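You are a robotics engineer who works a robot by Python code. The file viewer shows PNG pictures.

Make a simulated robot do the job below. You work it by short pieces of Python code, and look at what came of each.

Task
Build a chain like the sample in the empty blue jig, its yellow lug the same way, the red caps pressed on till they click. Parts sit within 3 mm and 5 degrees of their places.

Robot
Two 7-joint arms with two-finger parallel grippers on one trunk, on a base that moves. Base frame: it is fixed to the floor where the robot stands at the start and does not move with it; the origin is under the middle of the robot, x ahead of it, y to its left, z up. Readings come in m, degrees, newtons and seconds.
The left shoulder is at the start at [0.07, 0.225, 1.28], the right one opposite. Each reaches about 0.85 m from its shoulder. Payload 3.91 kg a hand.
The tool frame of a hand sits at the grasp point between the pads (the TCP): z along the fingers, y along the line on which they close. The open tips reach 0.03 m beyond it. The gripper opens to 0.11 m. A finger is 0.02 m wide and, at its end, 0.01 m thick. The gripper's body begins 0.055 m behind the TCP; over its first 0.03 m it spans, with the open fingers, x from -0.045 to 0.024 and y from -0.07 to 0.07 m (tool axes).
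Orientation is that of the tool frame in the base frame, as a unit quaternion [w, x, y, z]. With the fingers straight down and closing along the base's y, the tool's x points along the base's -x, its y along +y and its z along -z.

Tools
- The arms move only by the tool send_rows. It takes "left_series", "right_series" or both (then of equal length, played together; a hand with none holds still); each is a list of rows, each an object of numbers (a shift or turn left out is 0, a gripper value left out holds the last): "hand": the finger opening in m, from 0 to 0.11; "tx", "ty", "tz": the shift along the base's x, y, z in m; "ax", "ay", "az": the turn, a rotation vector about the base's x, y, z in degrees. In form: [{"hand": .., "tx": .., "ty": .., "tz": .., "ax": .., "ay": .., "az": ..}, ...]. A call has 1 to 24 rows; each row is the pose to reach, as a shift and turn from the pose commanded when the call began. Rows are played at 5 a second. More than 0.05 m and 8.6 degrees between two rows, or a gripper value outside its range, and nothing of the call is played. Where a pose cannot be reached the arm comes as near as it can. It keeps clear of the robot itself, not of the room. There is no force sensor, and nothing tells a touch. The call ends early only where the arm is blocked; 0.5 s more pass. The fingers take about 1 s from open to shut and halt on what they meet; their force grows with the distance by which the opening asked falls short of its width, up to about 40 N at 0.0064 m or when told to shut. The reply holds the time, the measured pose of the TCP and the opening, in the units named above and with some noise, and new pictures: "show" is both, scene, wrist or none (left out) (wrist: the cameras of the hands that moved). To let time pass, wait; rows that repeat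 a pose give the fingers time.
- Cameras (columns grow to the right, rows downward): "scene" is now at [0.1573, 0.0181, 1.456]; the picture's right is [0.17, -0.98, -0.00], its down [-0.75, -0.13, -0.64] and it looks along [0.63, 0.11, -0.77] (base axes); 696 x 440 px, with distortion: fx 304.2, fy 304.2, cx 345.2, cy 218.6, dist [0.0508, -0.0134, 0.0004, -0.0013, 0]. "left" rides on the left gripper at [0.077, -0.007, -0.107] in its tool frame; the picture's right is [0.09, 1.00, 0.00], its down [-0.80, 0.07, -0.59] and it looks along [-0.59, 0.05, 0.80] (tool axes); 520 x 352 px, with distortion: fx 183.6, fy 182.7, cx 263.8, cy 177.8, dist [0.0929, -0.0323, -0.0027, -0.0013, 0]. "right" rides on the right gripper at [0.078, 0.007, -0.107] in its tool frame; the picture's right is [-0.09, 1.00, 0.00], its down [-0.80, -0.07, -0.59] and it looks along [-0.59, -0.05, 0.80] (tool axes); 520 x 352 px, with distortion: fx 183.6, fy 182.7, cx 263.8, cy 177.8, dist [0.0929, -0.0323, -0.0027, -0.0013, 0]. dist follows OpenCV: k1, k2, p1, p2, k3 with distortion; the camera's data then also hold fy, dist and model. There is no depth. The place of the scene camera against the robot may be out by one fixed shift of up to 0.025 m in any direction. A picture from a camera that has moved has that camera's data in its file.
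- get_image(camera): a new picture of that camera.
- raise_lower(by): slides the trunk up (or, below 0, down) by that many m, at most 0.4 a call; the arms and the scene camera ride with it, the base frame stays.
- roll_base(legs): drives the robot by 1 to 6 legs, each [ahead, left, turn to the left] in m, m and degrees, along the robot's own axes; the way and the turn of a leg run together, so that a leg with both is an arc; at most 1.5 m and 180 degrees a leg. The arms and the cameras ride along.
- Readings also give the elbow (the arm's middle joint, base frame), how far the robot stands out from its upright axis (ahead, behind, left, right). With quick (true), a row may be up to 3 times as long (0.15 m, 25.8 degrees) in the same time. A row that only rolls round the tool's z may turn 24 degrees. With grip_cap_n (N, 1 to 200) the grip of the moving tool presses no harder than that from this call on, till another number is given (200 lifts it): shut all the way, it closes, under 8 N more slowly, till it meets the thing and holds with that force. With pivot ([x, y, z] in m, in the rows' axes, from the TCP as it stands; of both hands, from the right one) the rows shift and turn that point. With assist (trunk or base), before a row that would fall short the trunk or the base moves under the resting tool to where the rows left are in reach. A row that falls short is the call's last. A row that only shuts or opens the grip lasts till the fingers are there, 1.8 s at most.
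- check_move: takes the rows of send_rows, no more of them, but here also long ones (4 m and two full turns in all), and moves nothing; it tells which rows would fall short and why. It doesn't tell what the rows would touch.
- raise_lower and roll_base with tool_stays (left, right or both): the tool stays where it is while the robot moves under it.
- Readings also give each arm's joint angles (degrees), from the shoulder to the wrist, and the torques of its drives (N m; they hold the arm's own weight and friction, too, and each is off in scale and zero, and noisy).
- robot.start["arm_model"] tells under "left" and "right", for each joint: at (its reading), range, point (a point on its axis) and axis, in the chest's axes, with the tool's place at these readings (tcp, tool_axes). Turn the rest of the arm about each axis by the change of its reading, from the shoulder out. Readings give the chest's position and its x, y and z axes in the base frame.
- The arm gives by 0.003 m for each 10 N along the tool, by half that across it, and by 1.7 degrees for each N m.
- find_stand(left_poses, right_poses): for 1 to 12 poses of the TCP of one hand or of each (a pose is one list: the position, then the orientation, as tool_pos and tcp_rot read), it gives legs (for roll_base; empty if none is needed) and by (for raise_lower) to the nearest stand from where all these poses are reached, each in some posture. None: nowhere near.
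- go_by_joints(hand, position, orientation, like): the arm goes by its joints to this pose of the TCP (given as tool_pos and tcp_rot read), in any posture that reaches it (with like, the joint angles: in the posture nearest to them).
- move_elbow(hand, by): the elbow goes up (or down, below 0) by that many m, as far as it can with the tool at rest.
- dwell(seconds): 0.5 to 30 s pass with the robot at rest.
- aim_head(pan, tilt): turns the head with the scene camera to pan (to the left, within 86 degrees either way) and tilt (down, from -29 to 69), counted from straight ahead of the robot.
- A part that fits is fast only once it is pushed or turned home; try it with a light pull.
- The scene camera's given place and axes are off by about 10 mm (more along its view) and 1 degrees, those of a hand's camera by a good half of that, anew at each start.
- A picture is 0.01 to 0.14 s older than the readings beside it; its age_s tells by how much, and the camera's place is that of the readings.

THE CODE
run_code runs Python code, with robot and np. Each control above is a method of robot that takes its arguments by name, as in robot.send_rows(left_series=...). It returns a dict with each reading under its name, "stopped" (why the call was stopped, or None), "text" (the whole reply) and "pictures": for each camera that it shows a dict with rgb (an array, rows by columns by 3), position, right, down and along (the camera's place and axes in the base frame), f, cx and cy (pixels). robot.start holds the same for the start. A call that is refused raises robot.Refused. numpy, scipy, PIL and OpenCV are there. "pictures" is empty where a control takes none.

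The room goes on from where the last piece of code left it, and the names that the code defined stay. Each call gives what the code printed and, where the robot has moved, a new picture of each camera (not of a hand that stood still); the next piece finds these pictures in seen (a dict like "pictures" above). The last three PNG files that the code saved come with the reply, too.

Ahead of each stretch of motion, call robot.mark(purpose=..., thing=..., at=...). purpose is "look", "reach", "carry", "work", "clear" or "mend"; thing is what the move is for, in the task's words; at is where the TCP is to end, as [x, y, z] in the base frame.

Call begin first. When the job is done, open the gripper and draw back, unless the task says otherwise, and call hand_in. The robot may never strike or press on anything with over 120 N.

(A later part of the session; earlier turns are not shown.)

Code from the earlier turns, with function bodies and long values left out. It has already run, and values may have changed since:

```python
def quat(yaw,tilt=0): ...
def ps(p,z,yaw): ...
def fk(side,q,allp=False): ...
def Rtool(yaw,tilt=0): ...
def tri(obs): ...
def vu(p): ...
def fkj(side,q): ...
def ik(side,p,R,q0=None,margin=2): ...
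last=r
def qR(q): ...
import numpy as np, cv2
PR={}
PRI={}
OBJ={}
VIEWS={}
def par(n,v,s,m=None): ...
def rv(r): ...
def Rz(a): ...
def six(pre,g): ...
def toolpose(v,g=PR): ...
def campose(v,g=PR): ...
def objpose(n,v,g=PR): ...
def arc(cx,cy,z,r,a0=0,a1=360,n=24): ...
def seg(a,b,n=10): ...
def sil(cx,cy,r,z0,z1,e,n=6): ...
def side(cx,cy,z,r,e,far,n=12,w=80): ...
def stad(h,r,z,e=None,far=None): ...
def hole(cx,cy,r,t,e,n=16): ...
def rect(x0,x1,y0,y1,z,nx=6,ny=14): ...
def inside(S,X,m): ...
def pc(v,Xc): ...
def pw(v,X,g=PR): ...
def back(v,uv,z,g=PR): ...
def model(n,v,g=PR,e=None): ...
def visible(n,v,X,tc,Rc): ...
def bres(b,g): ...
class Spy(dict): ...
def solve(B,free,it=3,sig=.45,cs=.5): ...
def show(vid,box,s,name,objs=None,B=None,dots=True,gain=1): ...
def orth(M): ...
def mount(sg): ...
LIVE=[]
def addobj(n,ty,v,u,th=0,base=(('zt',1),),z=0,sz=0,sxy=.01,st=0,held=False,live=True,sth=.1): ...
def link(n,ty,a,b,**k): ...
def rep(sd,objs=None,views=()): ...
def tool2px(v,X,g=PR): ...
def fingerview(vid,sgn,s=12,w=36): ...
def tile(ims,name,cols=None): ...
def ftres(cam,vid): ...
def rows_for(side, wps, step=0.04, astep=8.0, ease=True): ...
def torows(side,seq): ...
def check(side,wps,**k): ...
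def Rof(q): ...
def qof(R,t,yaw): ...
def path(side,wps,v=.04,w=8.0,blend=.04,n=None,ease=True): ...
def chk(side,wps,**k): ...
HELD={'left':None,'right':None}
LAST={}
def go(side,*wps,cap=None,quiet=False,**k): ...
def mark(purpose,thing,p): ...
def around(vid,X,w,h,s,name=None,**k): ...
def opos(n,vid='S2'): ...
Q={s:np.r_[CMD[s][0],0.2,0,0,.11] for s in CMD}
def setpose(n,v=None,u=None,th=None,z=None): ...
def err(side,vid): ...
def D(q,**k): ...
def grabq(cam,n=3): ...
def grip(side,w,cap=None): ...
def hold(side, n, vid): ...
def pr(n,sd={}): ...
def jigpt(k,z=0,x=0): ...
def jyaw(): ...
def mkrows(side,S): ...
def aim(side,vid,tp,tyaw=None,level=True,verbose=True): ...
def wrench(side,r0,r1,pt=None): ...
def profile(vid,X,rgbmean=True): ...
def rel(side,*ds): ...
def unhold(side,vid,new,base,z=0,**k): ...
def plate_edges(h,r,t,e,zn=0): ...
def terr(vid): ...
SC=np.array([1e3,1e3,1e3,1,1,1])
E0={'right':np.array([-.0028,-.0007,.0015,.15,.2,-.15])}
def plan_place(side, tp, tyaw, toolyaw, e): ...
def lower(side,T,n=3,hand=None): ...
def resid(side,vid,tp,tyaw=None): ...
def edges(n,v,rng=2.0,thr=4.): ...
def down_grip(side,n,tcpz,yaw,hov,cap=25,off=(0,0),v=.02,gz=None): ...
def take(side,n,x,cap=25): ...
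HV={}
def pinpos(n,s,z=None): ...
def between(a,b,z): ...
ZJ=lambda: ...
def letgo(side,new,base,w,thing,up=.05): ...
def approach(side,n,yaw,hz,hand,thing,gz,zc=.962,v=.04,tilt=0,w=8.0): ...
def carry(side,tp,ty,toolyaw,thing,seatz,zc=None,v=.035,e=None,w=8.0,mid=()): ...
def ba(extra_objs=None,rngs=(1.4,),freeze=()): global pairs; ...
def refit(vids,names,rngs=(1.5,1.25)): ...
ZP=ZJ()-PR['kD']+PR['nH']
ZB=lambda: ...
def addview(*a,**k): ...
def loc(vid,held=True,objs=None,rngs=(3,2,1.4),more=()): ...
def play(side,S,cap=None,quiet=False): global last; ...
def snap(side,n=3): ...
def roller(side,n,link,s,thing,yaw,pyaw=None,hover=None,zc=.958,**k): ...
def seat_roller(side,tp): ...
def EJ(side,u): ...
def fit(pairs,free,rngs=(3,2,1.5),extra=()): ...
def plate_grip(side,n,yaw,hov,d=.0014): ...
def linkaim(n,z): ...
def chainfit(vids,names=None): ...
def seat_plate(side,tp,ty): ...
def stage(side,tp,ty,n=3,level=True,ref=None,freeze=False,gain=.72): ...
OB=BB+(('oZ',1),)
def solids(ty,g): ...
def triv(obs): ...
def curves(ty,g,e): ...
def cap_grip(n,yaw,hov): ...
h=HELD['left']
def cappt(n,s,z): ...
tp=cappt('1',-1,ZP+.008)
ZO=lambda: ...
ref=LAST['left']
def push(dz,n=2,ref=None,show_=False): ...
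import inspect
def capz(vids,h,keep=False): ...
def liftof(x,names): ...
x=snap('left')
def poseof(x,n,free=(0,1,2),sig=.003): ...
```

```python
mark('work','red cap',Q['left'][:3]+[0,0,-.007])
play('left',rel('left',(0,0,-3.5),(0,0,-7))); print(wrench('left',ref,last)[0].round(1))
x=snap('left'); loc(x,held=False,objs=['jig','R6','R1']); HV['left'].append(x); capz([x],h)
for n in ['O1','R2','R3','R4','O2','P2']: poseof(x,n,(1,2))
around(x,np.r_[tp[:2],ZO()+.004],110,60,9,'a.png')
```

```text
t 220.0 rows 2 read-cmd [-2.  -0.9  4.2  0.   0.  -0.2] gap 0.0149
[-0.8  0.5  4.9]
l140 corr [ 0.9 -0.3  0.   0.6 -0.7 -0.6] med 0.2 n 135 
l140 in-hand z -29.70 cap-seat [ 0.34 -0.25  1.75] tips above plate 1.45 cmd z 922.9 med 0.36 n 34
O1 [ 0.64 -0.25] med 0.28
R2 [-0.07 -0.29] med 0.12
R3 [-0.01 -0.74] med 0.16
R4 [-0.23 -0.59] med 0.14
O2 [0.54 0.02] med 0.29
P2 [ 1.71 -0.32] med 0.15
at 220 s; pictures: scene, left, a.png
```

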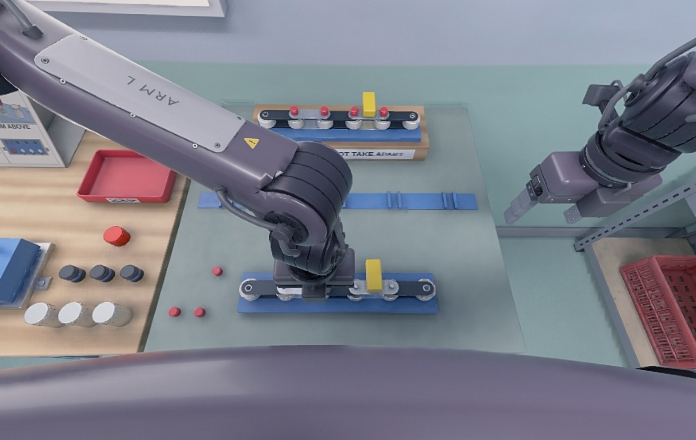

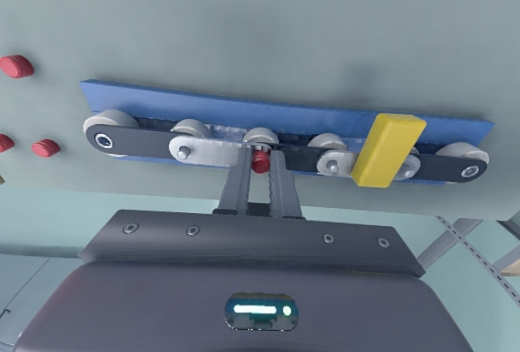

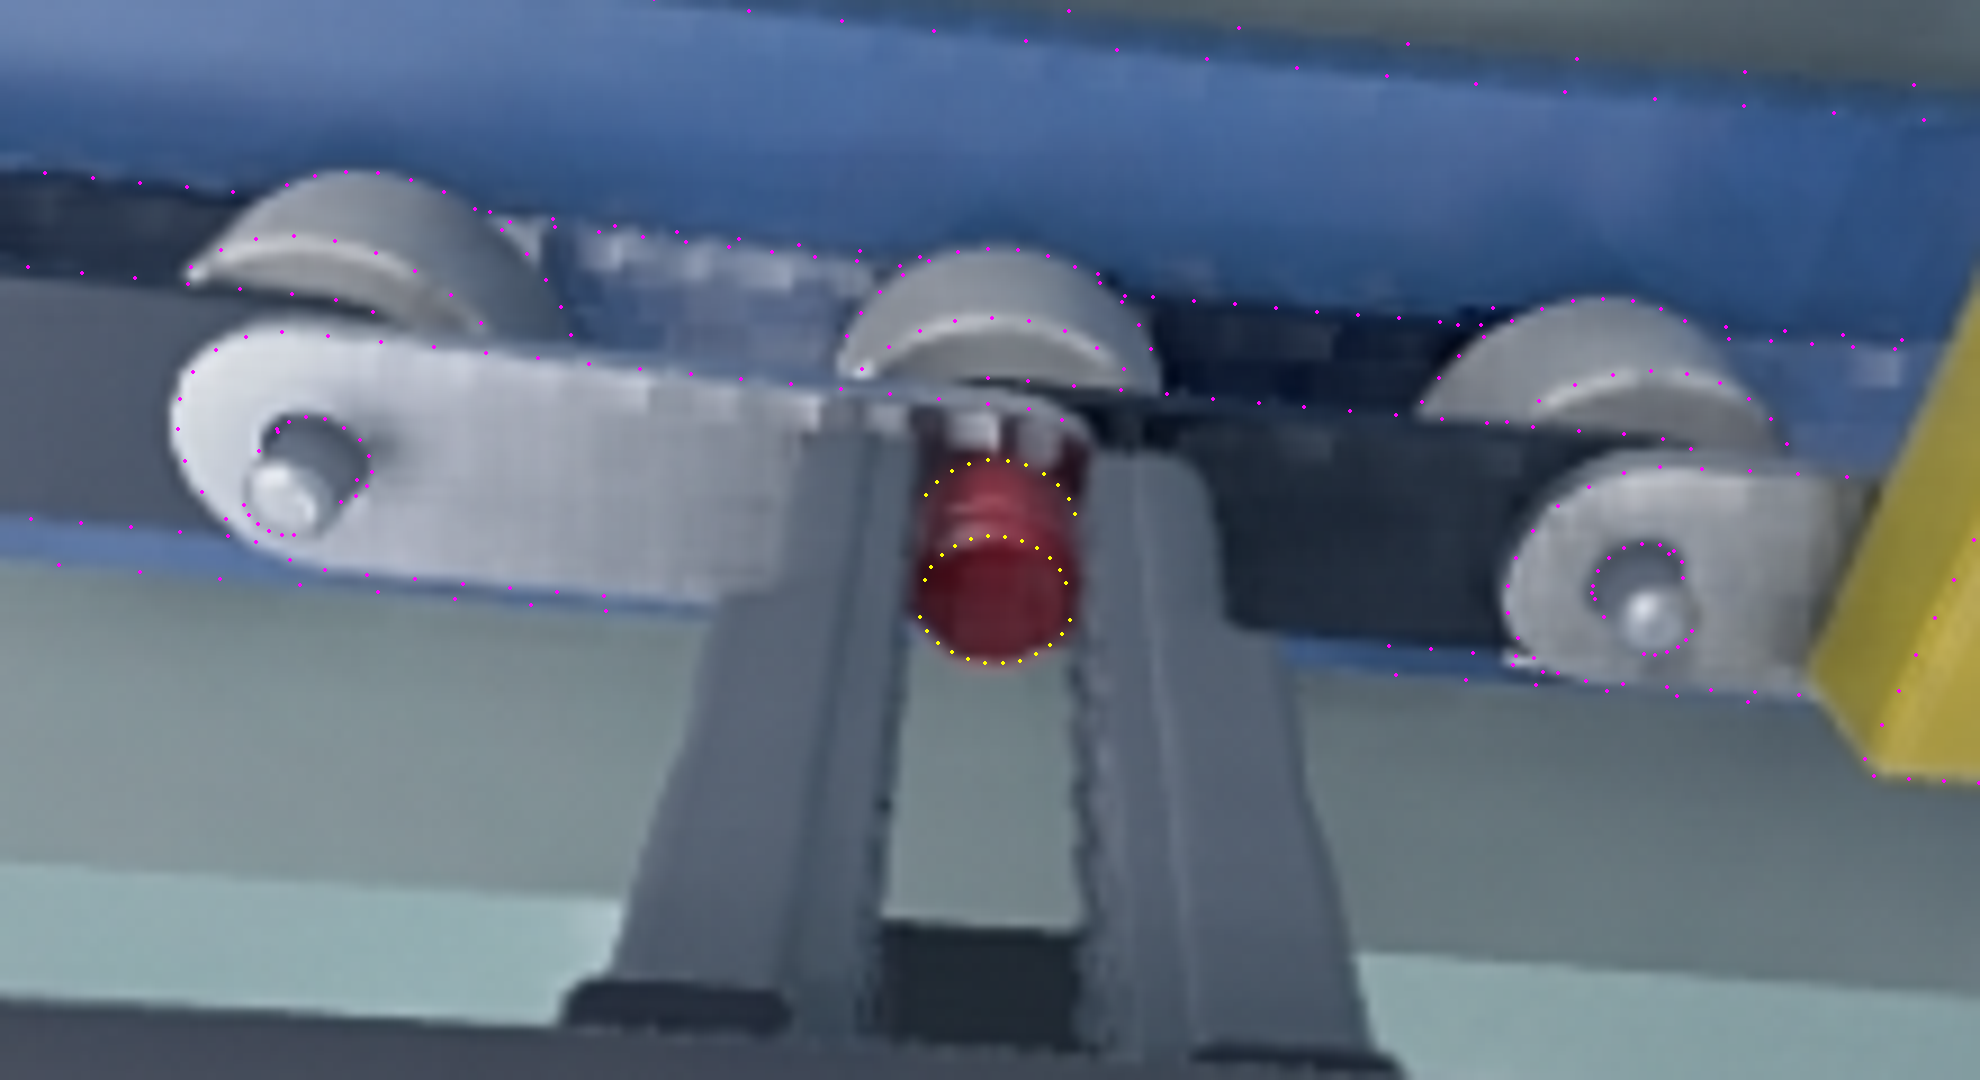

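```python
CB=OB+(('pT',1),)
x=letgo('left','C2',CB,.032,'red cap'); loc(x,objs=[n for n in LIVE if n!='C2']); vC2=[x]
print(OBJ['C2'],PRI['C2.2'],PRI['C2.0'])
around(x,np.r_[tp[:2],ZO()+.004],60,45,12,'a.png')
t=opos('c3'); print(t)
hov=approach('left','c3',-180,.905,.032,'red cap',t[2]+.033,zc=.962); vC2.append(hov)
show(hov,(0,0,520,352),3,'b.png')
```

```text
t 220.8 rows 1 read-cmd [-1.3 -0.7  3.1  0.   0.  -0.1] gap 0.0319
l141 corr [-0.1 -1.3  1.   2.3 -3.  -1.5] med 0.23 n 658 
{'type': 'cap', 'base': (('zt', 1), ('jH', 1), ('wH', 1), ('oZ', 1), ('pT', 1)), 'held': False} (0.0, 0) (0.49007933234605705, 0.002)
[0.5303 0.1886 0.8505]
t 223.8 rows 9 read-cmd [-0.7 -0.8  2.3 -0.1 -0.1  0.2] gap 0.032
l142 corr [-0.2 -0.6 -1.3  0.8 -0.4  0.7] med 0.21 n 254 
c3 moved by [-0.19  0.03  0.    0.    0.    0.  ] med 0.17 pts 41
at 224 s; pictures: scene, left, a.png, b.png
```

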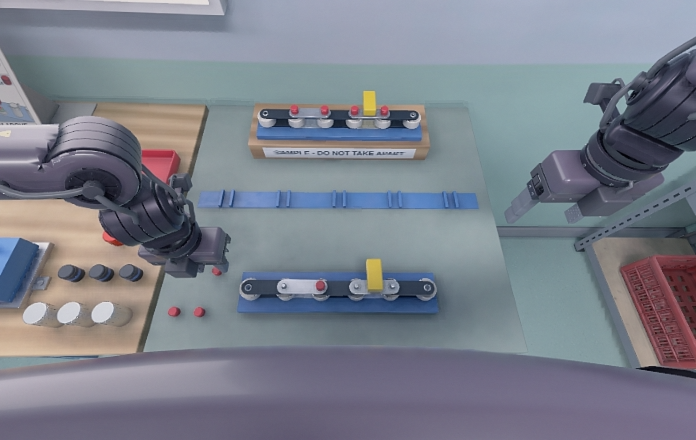

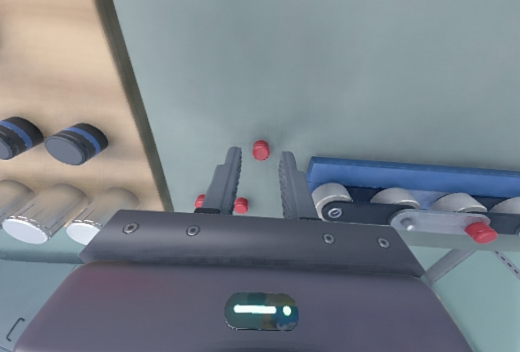

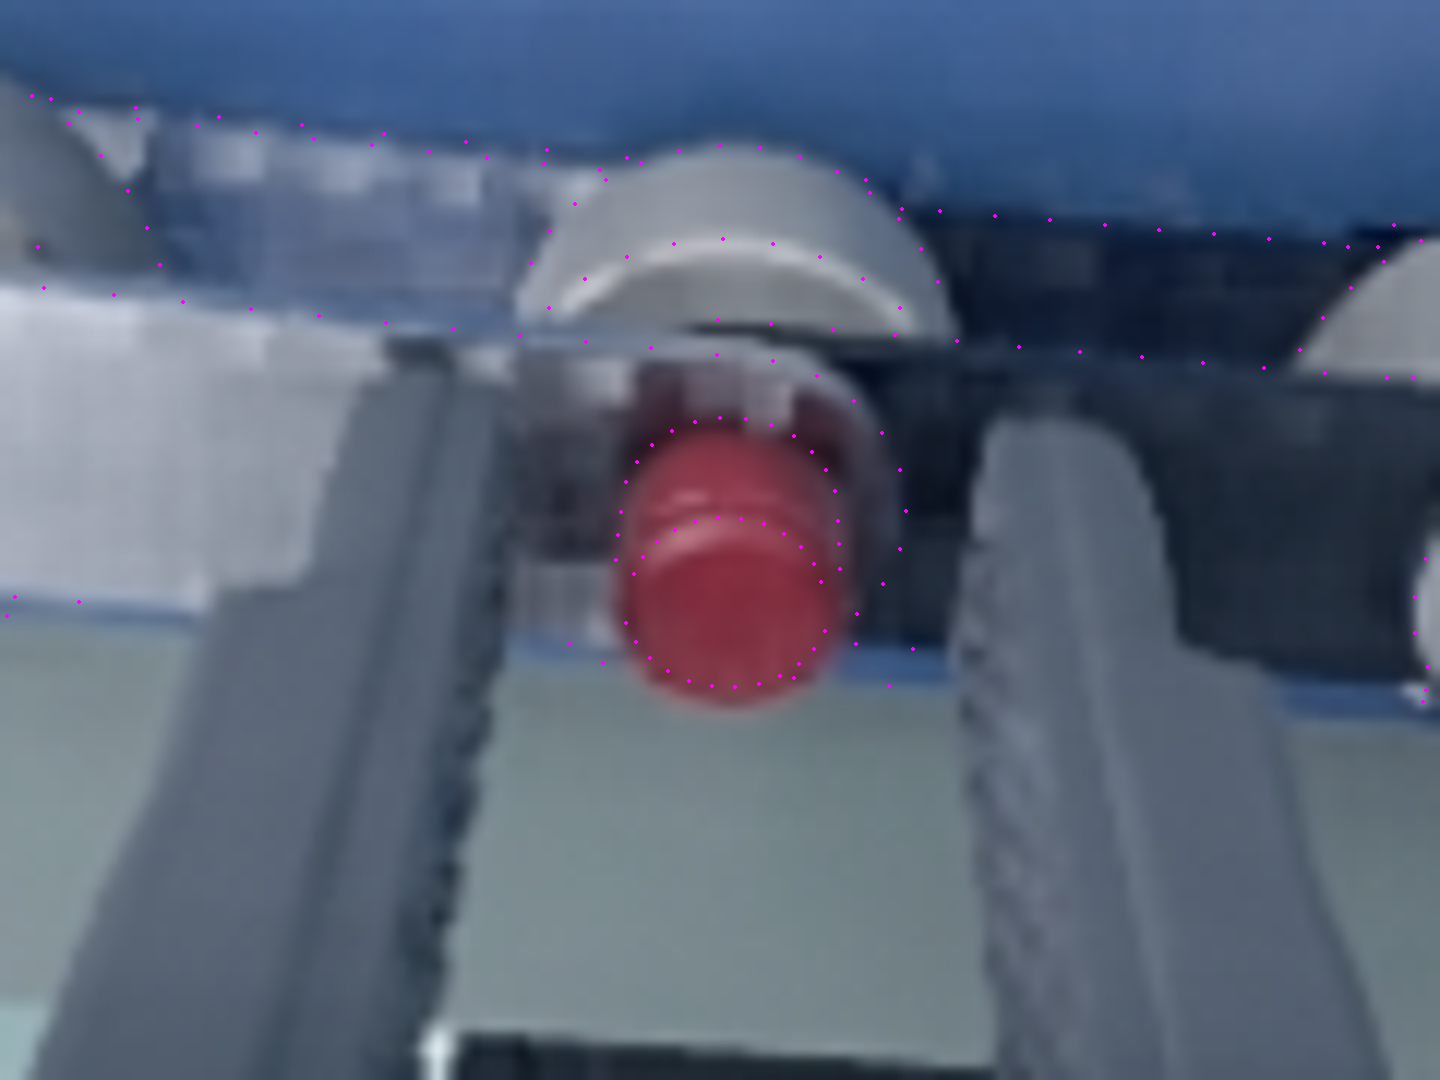

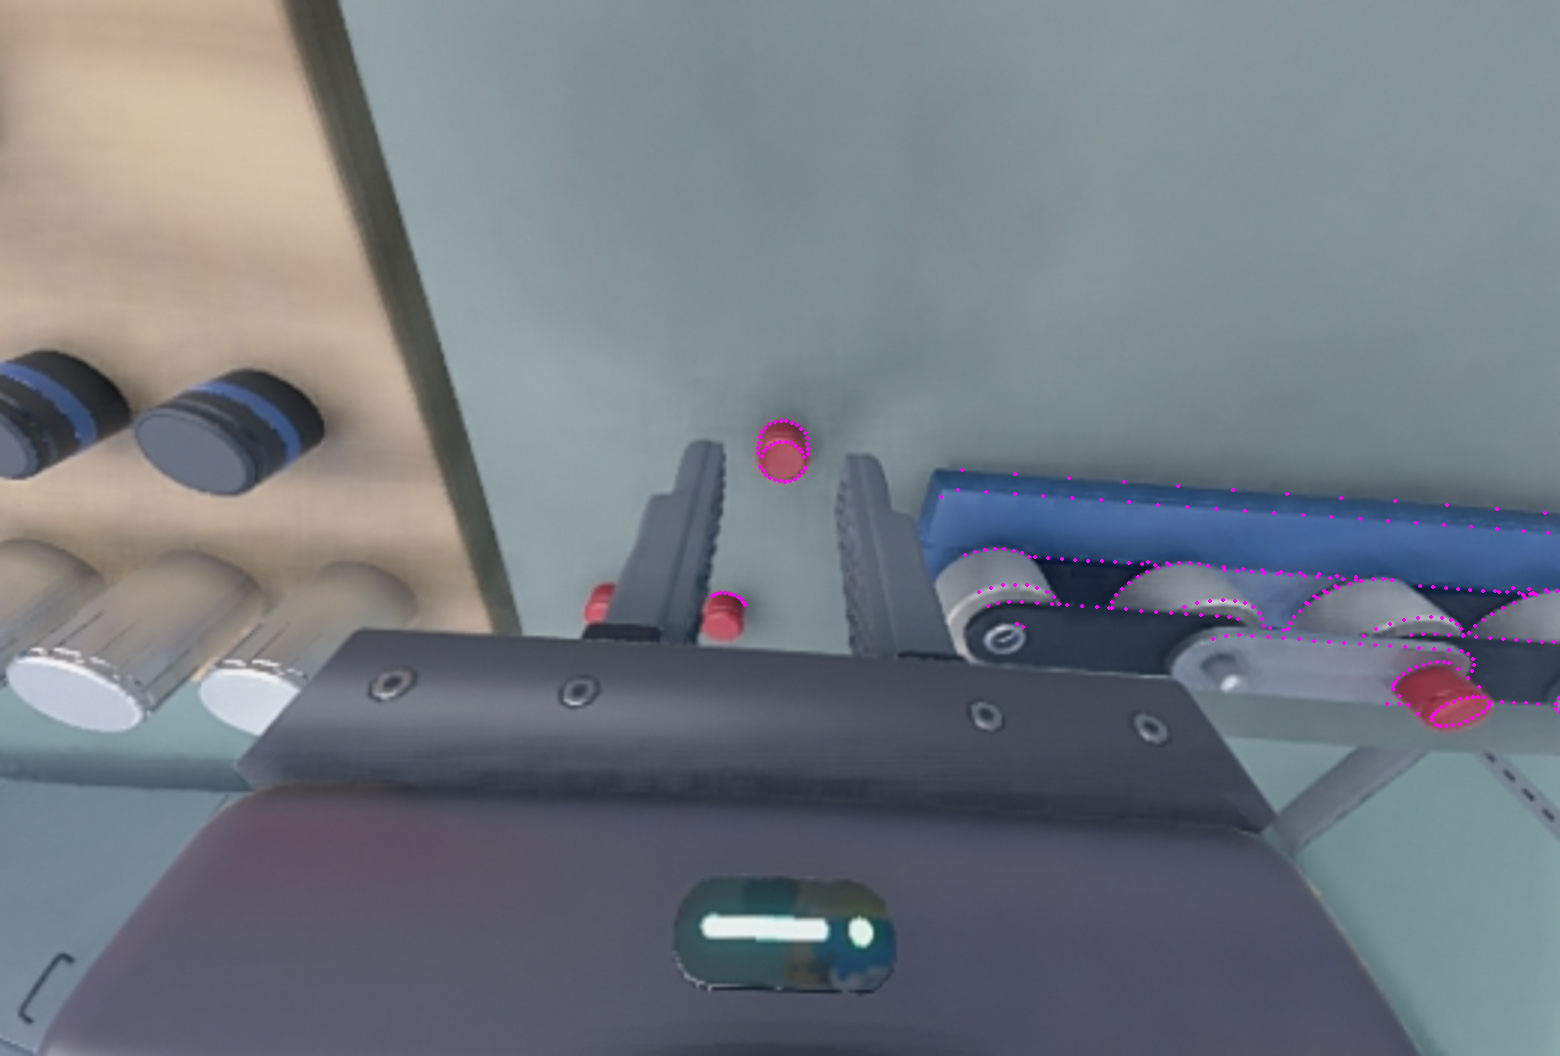

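```python
s=snap('scene'); loc(s,objs=[n for n in LIVE if n!='C2'])
PRI['C2.2']=(0,.005)
for vs in (vC2,vC2+[s],[vC2[1],s]):
    sd,med,B=fit([(v,'C2') for v in vs],lambda k:k in('C2.0','C2.1','C2.2'),rngs=(2,1.5,1.25)); pr('C2',sd); print(med)
print(pinpos('G1',-1),pinpos('O1',-1))
sd,med,B=fit([(v,'C2') for v in vC2],lambda k:k in('C2.0','C2.1','C2.2'),rngs=(2,1.5,1.25))
a=around(vC2[1],opos('C2')+[0,0,.004],36,28,13,dots=False); b=around(vC2[1],opos('C2')+[0,0,.004],36,28,13)
tile([a,b],'a.png')
print([k for k in VIEWS if k[0] in 'lr'][:60])
```

```text
s143 corr [-0.1 -0.4  0.   1.  -0.1 -0.1] med 0.24 n 792 
C2 [489.25 -11.29   0.79] [0. 0. 0.] sd [0.12 0.11 0.12]
0.32119948386012237
C2 [489.36 -11.24   0.92] [0. 0. 0.] sd [0.11 0.1  0.11]
0.28630979606653617
C2 [489.69 -10.9    0.97] [0. 0. 0.] sd [0.17 0.24 0.15]
0.2450955641088764
[ 0.4895 -0.0102  0.8606] [ 0.49   -0.0112  0.8921]
['r1', 'r3', 'r4', 'r5', 'r6', 'r7', 'r8', 'r9', 'r10', 'r11', 'r12', 'r13', 'r14', 'r15', 'r16', 'r17', 'r18', 'r20', 'r21', 'r22', 'r23', 'r24', 'r25', 'r26', 'r27', 'r28', 'r29', 'r30', 'r31', 'r32', 'r33', 'r34', 'l36', 'l37', 'l38', 'l39', 'l40', 'l41', 'l42', 'l43', 'l44', 'l45', 'l46', 'l47', 'l48', 'l49', 'l50', 'l51', 'l52', 'l53', 'l54', 'l55', 'l56', 'l57', 'l58', 'l59', 'l60', 'l61', 'l62', 'l63']
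at 224 s; pictures: a.png
```

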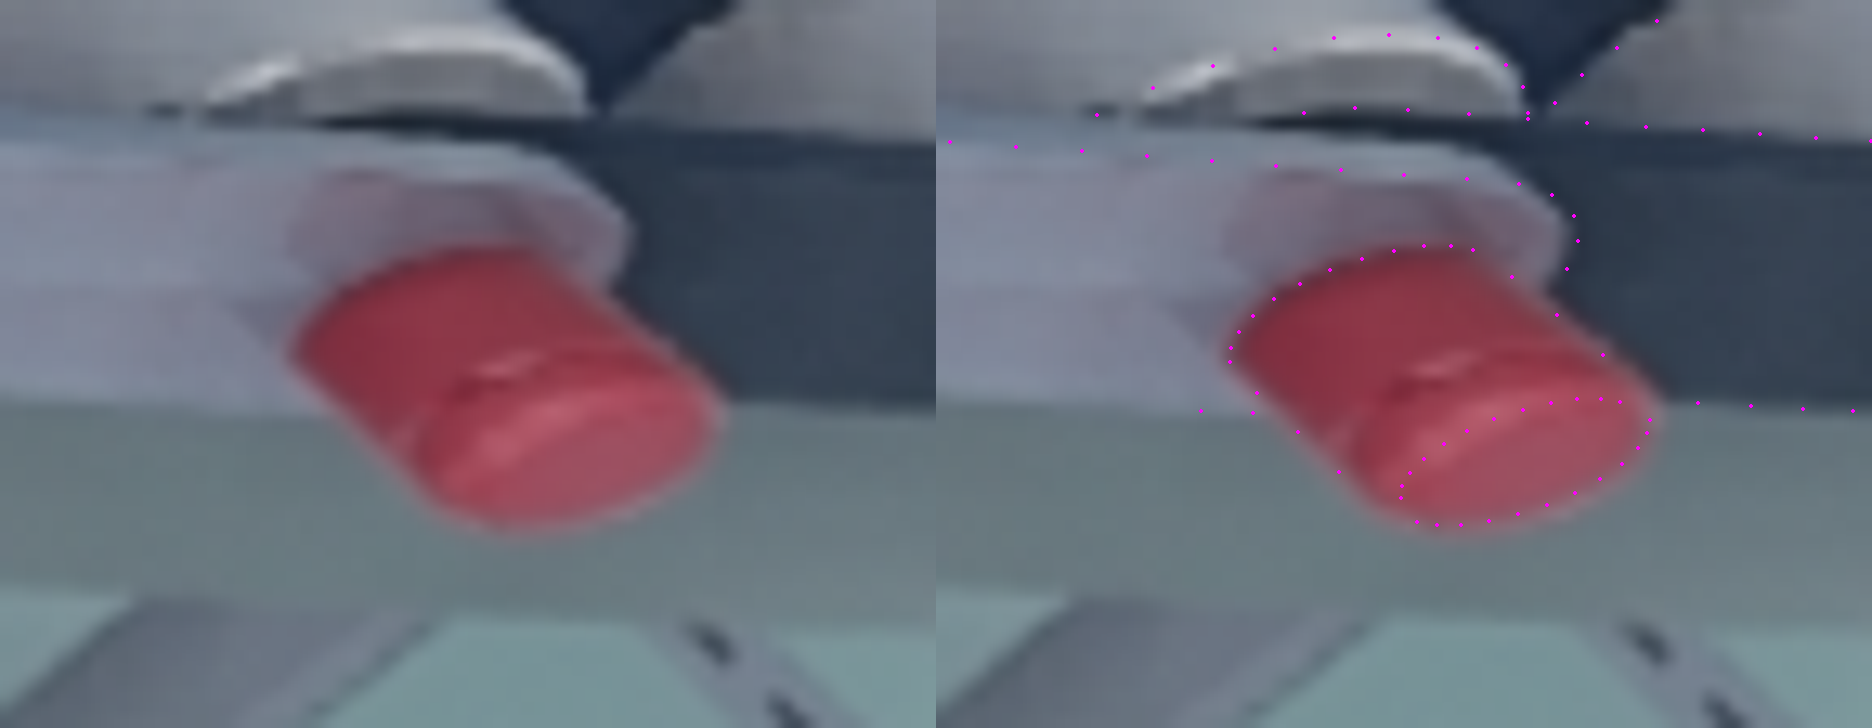

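```python
PRI['C2.2']=(PR['C2.2'],.0005)
def cap_grip(n,yaw,hov,tip=.0032):
    t=opos(n); e=.4*E0['left']+.6*terr(hov); e[3]=terr(hov)[3]
    T=np.r_[t[:2],t[2]+.03+tip,yaw,0,0]-e
    go('left',D(T,z=T[2]+.6*(Q['left'][2]-T[2])),D(T),v=.015,blend=.008); x=snap('left'); loc(x)
    Rt,tt=toolpose(VIEWS[x]); print('err',(terr(x)*SC).round(2),'tips above table',round((tt[2]-.03-t[2])*1e3,2),'tool-cap',((tt-t)[:2]*1e3).round(2))
    grip('left',0,cap=40); h=hold('left',n,x); pr(h)
    for i,(m,s) in ((1,(-.0003,.0003)),(2,(PR[h+'.2'],.0004)),(3,(PR[h+'.3'],.002)),(4,(PR[h+'.4'],.002))): PRI['%s.%d'%(h,i)]=(m,s); PR['%s.%d'%(h,i)]=m
    y=snap('left'); loc(y); HV['left']=[y]; return y
y=cap_grip('c3',-180,hov); h=HELD['left']
a=around(y,objpose(h,VIEWS[y])[1]+[0,0,.004],36,28,13)
print(last['left_finger_gap'])
assert .0135<last['left_finger_gap']<.017
tp=cappt('1',1,ZP+.008)
x=carry('left',tp,None,-180,'red cap',ZO(),zc=.968,e=EJ('left',tp[1])+[.0007,.0002,-.001,0,0,0])
chainfit([x],names=['G1','O1','R2','R3','P3','P2']); tp=cappt('1',1,ZP+.002); print(pinpos('G1',1)*1e3,pinpos('O1',1)*1e3); aim('left',x,tp)
b=around(x,tp,36,28,13); tile([a,b],'a.png')
```

```text
t 224.8 rows 3 read-cmd [-1.1 -1.   1.7  0.1  0.  -0.2] gap 0.032
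l144 corr [-0.1 -1.4  0.4 -0.5  0.2  1.5] med 0.2 n 193 
err [-3.23 -1.96  1.23 -0.03  0.05 -0.18] tips above table 2.84 tool-cap [-0.3  -0.86]
t 225.6 rows 1 read-cmd [-1.2 -1.3  1.2  0.1  0.  -0.2] gap 0.0148
hc3 [ -0.37  -0.74 -32.84] [0.22 0.12 0.  ] sd [0. 0. 0.]
l145 corr [ 0.6 -1.2 -0.6 -1.2 -0.2 -0.8] med 0.22 n 193 hc3 [ -0.3   -0.15 -32.95] [0.21 0.12 0.  ] sd [0.26 0.14 0.38]
0.0148
t 227.7 rows 8 read-cmd [-0.7 -1.1  3.2  0.1 -0.  -0. ] gap 0.0148
l146 corr [ 0.1 -1.3  1.1  1.  -3.4 -0.9] med 0.24 n 669 hc3 [ -0.11  -0.01 -33.01] [0.2  0.14 0.  ] sd [0.24 0.1  0.37]
part - target: mm [-0.64 -0.09  0.41] yaw -0.0 tilt [-0.04 -0.19] | tool-cmd [-2.54 -1.27  2.47  0.04 -0.07 -0.06]
chain 0.22 G1(489.7,21.6,-0.5) O1(490.1,20.8,-0.4) R2(489.7,52.6,0.0) R3(489.1,-10.7,0.0) P3(489.8,-167.8,-0.4) P2(489.2,-42.0,-0.3)
[490.0038  53.055  860.5729] [490.2886  52.3062 892.1311]
part - target: mm [-0.6  -0.53  6.41] yaw -0.0 tilt [-0.05 -0.17] | tool-cmd [-2.52 -1.23  2.46  0.04 -0.05 -0.04]
at 228 s; pictures: scene, left, a.png
```

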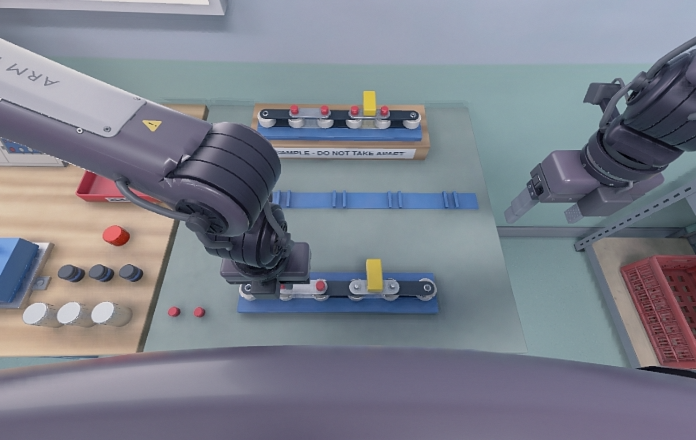

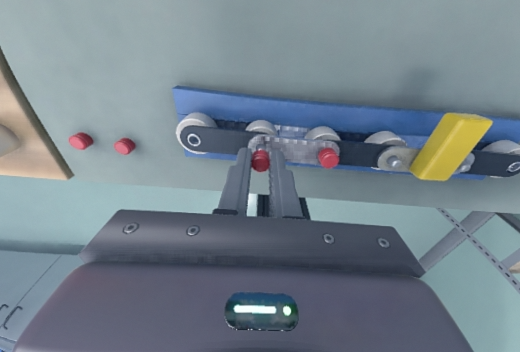

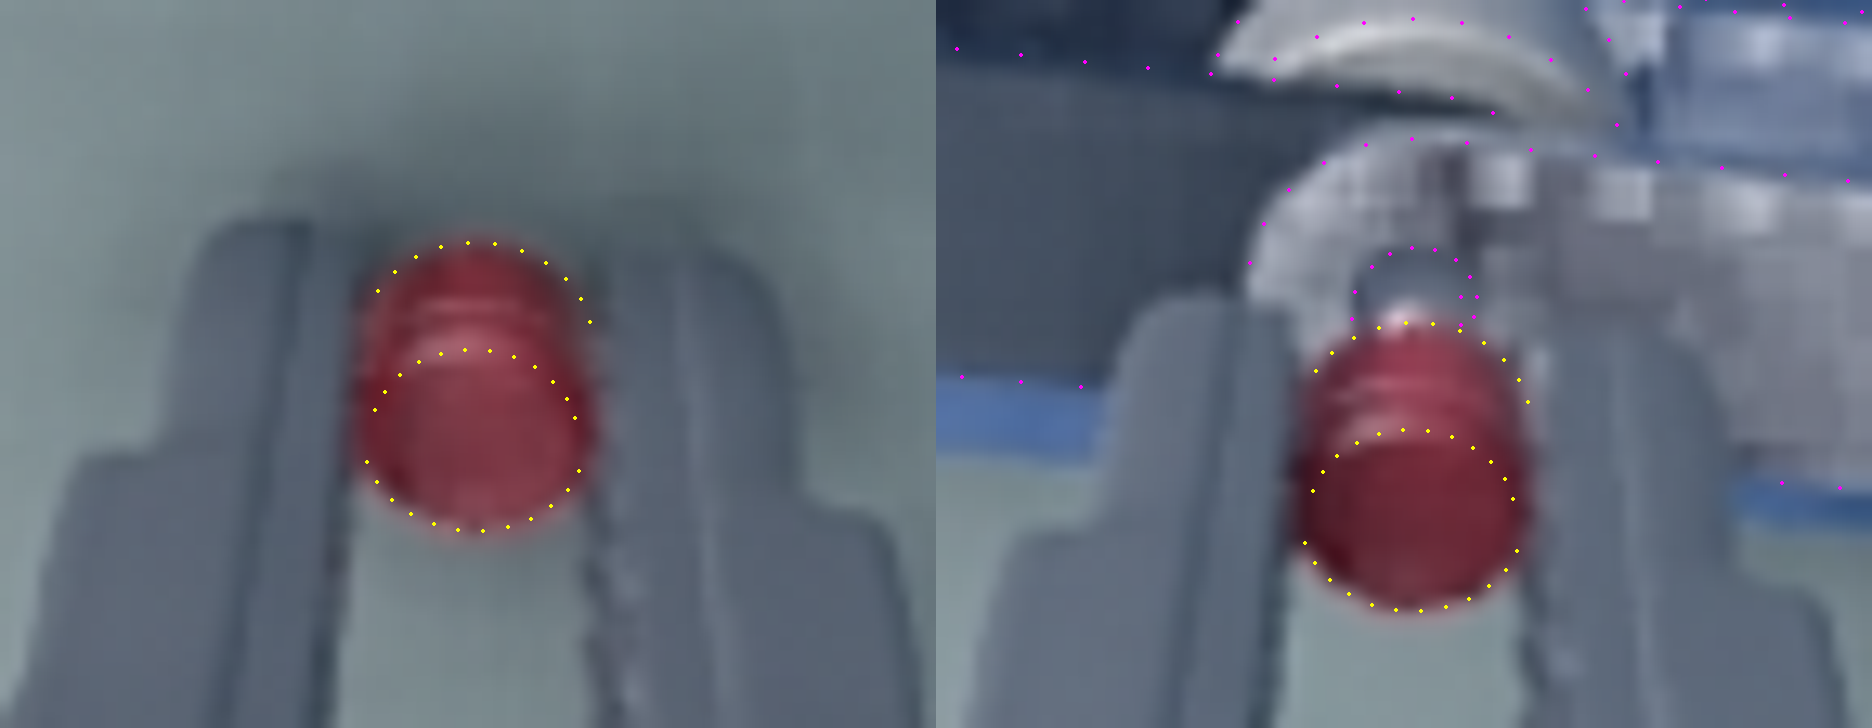

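```python
d,F=stage('left',tp,None,2,freeze=True); ref=LAST['left']
assert np.hypot(*d[:2])<.9
tp=cappt('1',1,ZP-.004); d,F=stage('left',tp,None,2,ref=ref,freeze=True)
assert d[2]<2.5 and F[2]<9
mark('work','red cap',np.r_[tp[:2],ZO()-PR[h+'.2']])
# commanded height at which the cap would just touch home in free air
zfree=Q['left'][2]-(d[2]*1e-3+tp[2]-ZO()-.001); print('zfree',zfree)
dz=(Q['left'][2]-zfree)*1e3+7.5
d,F=push(dz,4,ref); capz(HV['left'][-3:],h)
x=HV['left'][-1]; around(x,np.r_[tp[:2],ZO()+.004],60,45,12,'a.png')
```

```text
t 229.1 rows 2 read-cmd [-2.6 -0.2  2.1  0.  -0.3 -0.1] gap 0.0148
l147 corr [-0.1 -1.1  0.7 -0.8 -3.  -0.2] med 0.23 n 595 
part - target: mm [-0.66  0.61 -0.02] yaw -0.0 tilt [-0.04 -0.28] | tool-cmd [-3.15 -0.46  2.44  0.01 -0.28 -0.02]
F [1.5 0.2 5.9]
t 230.0 rows 2 read-cmd [-2.9 -0.5  2.9  0.  -0.4 -0.1] gap 0.0148
l148 corr [-0.9 -1.  -0.1 -0.1 -1.7  0.2] med 0.23 n 583 
part - target: mm [-0.35 -0.39  0.69] yaw -0.0 tilt [-0.01 -0.13] | tool-cmd [-3.34 -1.01  3.13 -0.02 -0.33 -0.02]
F [-1.7 -3.4 -1.1]
zfree 0.9263612535783783
t 231.0 rows 4 read-cmd [-2.   0.1 10.4 -0.1 -0.4 -0.2] gap 0.0148
l149 corr [-0.4 -0.9  0.1  2.2 -2.8 -0.9] med 0.24 n 575 
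cap-seat [ 0.34 -0.59  1.03  0.  ] F [-3.8  1.  27.3] err [-2.76 -1.25 10.66 -0.05 -0.5  -0.08]
l147 in-hand z -33.10 cap-seat [-0.66  0.61 10.24] tips above plate 13.34 cmd z 936.4 med 0.21 n 35
l148 in-hand z -33.08 cap-seat [-0.35 -0.39  4.97] tips above plate 8.05 cmd z 930.4 med 0.23 n 35
l149 in-hand z -32.76 cap-seat [ 0.33 -0.59  1.28] tips above plate 4.04 cmd z 918.9 med 0.18 n 32
at 231 s; pictures: scene, left, a.png
```

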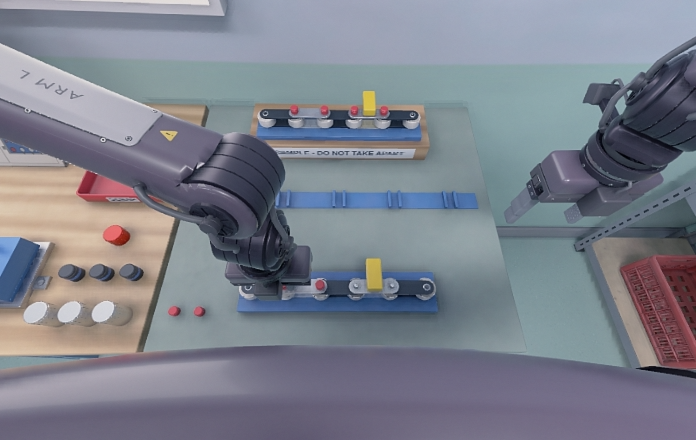

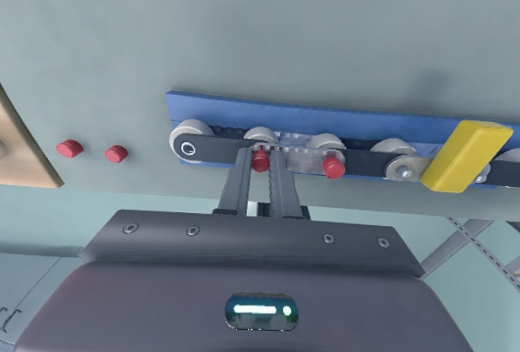

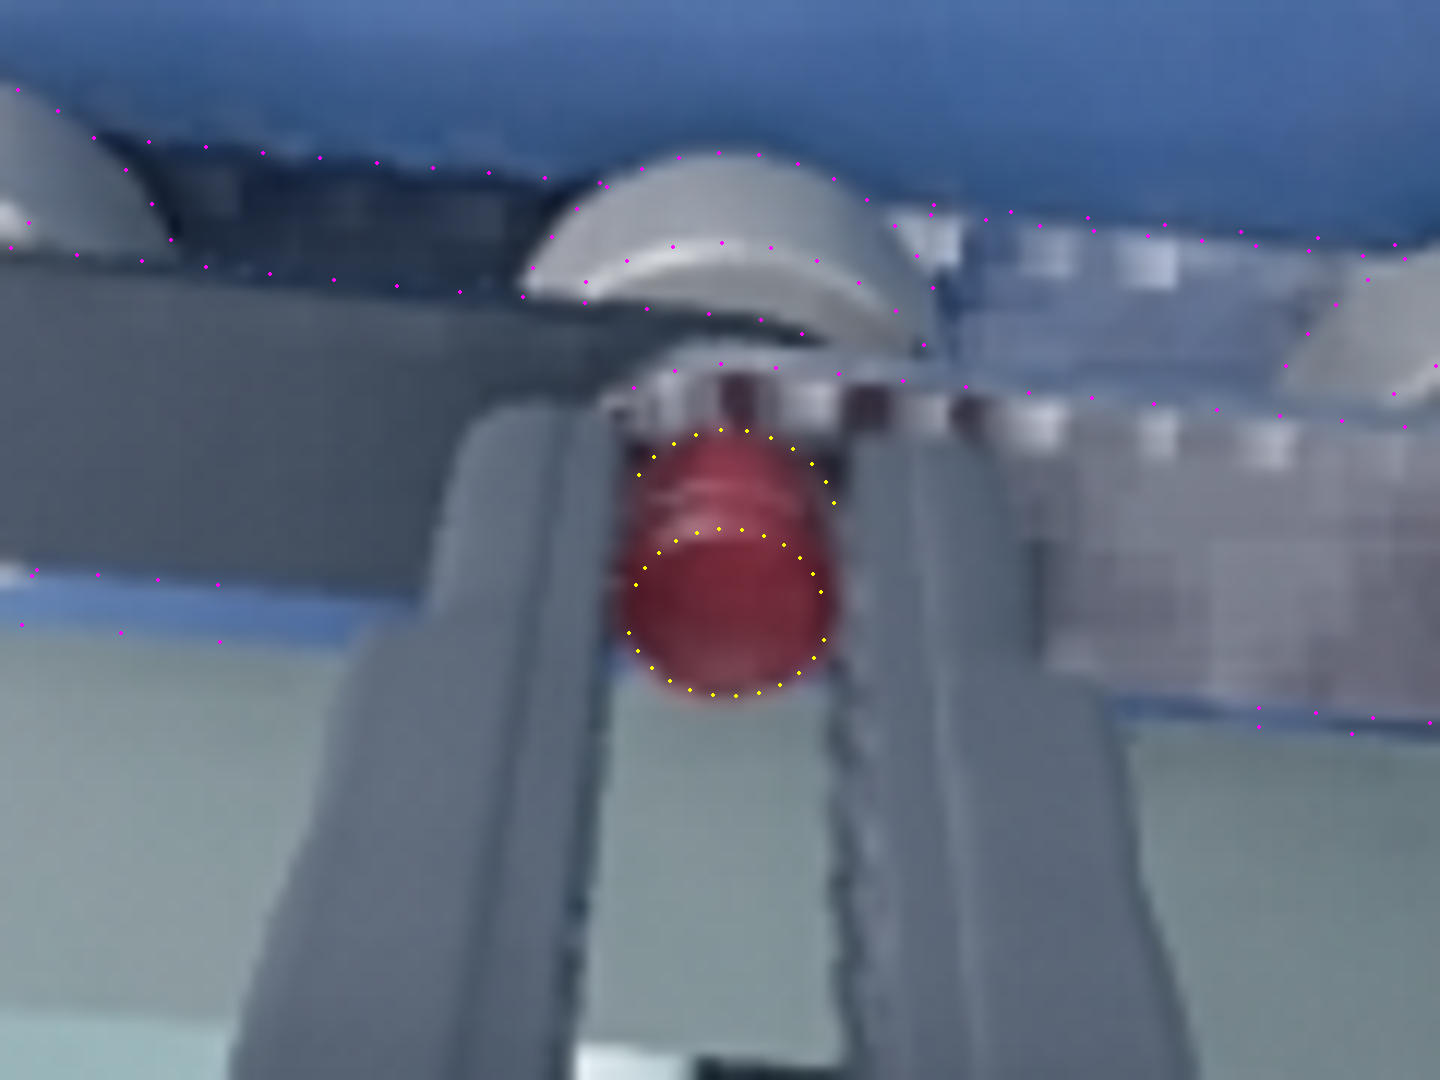

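```python
def pull(up,names,fixed):
    mark('work','red cap',Q['left'][:3]+[0,0,up*1e-3])
    play('left',rel('left',(0,0,up*.4),(0,0,up*.75),(0,0,up))); print('F',wrench('left',ref,last)[0].round(1))
    x=snap('left'); loc(x,held=False,objs=fixed); HV['left'].append(x); capz([x],HELD['left'])
    for n in names: poseof(x,n,(2,))
    return x
x=pull(13.3,['O1','C2','R2','R3','P3','R1'],['jig','c1','c2','R6'])
around(x,np.r_[tp[:2],ZO()+.004],110,60,9,'a.png')
```

```text
t 231.9 rows 3 read-cmd [-1.9 -0.6  1.2  0.  -0.1 -0.3] gap 0.0148
F [ -1.6  -3.1 -10.4]
l150 corr [-0.1 -0.7  0.1 -0.7  0.3 -0.4] med 0.17 n 174 
l150 in-hand z -32.17 cap-seat [ 0.77 -0.47  5.64] tips above plate 7.80 cmd z 932.2 med 0.27 n 34
O1 [-0.65] med 0.41
C2 [1.71] med 0.35
R2 [2.58] med 0.37
R3 [1.64] med 0.12
P3 [-0.53] med 0.23
R1 [4.69] med 0.37
at 232 s; pictures: scene, left, a.png
```

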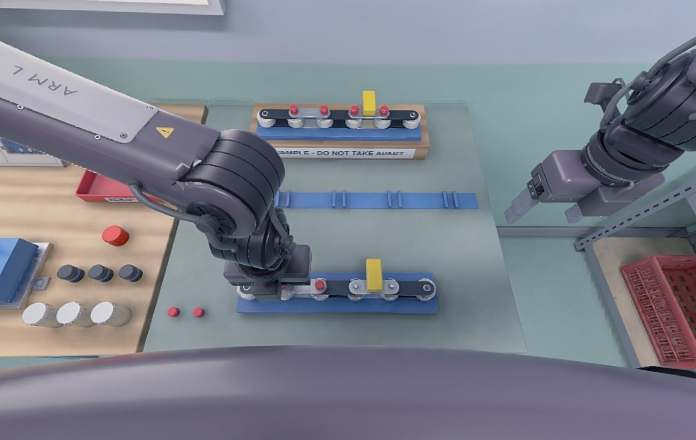

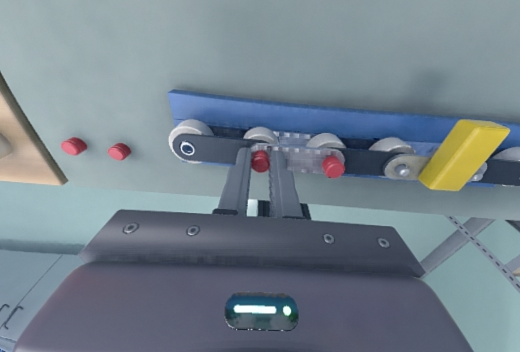

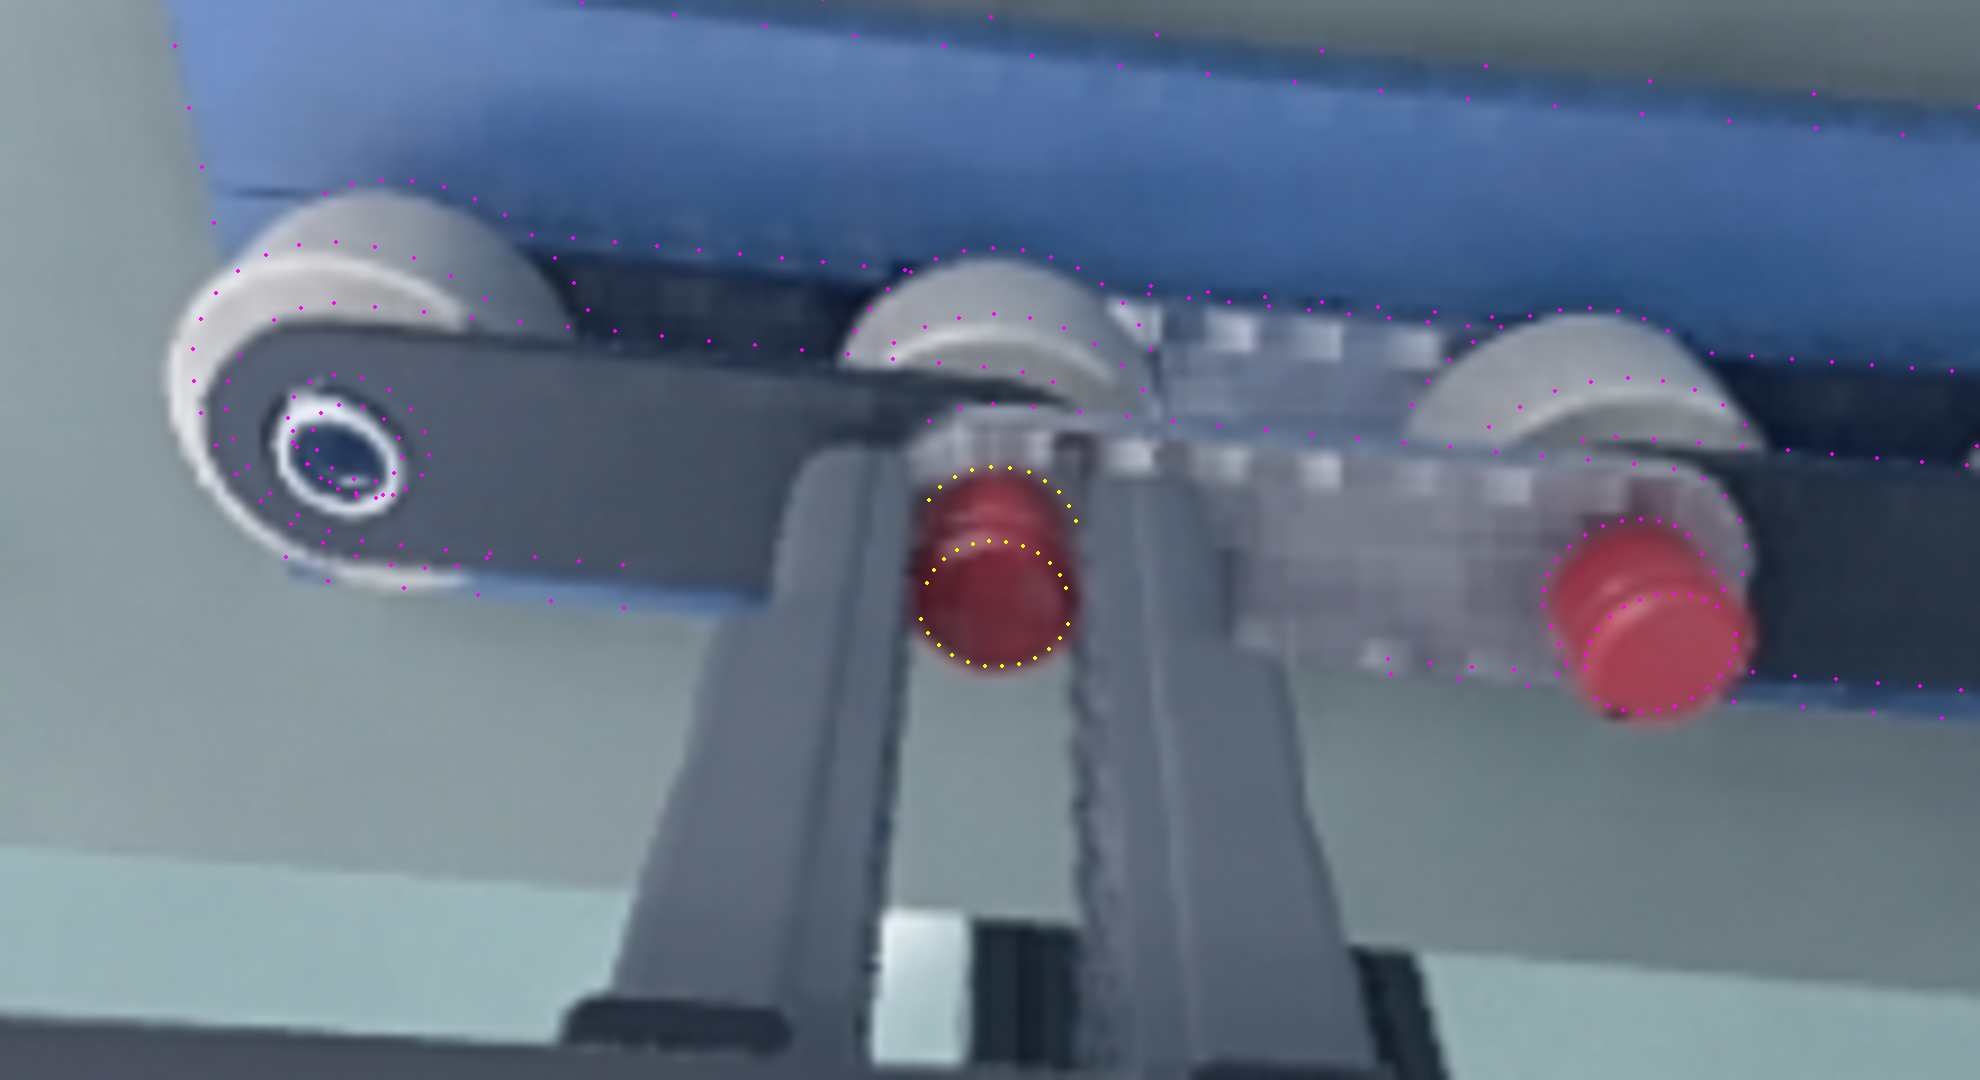

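```python
def setback(dn,names,fixed):
    mark('work','red cap',Q['left'][:3]+[0,0,-dn*1e-3])
    play('left',rel('left',(0,0,-dn*.5),(0,0,-dn))); print('F',wrench('left',ref,last)[0].round(1))
    x=snap('left'); loc(x,held=False,objs=fixed); HV['left'].append(x); capz([x],HELD['left'])
    for n in names: poseof(x,n,(2,))
    return x
x=setback(7,['O1','C2','R2','R3','P3','R1'],['jig','c1','c2','R6'])
around(x,np.r_[tp[:2],ZO()+.004],110,60,9,'a.png')
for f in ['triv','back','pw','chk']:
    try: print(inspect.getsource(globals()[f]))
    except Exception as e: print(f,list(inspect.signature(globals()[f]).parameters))
a=show('s143',(0,230,220,360),5,None,dots=False); b=show('l142',(0,100,180,260),5,None,dots=False); tile([a,b],'b.png',cols=1)
```

```text
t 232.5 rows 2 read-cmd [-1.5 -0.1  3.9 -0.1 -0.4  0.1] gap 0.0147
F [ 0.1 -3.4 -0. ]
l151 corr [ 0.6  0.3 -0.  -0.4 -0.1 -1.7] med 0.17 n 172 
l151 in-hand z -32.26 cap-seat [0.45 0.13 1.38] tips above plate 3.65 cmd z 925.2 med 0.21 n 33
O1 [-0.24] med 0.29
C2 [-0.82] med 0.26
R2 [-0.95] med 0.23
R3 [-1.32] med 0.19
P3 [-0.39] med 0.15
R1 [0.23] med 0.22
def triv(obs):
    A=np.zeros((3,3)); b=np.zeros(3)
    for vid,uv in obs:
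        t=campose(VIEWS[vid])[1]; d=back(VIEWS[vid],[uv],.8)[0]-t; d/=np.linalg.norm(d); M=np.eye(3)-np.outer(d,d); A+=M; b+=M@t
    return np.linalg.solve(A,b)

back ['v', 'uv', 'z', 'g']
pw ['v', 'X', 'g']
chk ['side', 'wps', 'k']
at 233 s; pictures: scene, left, a.png, b.png
```

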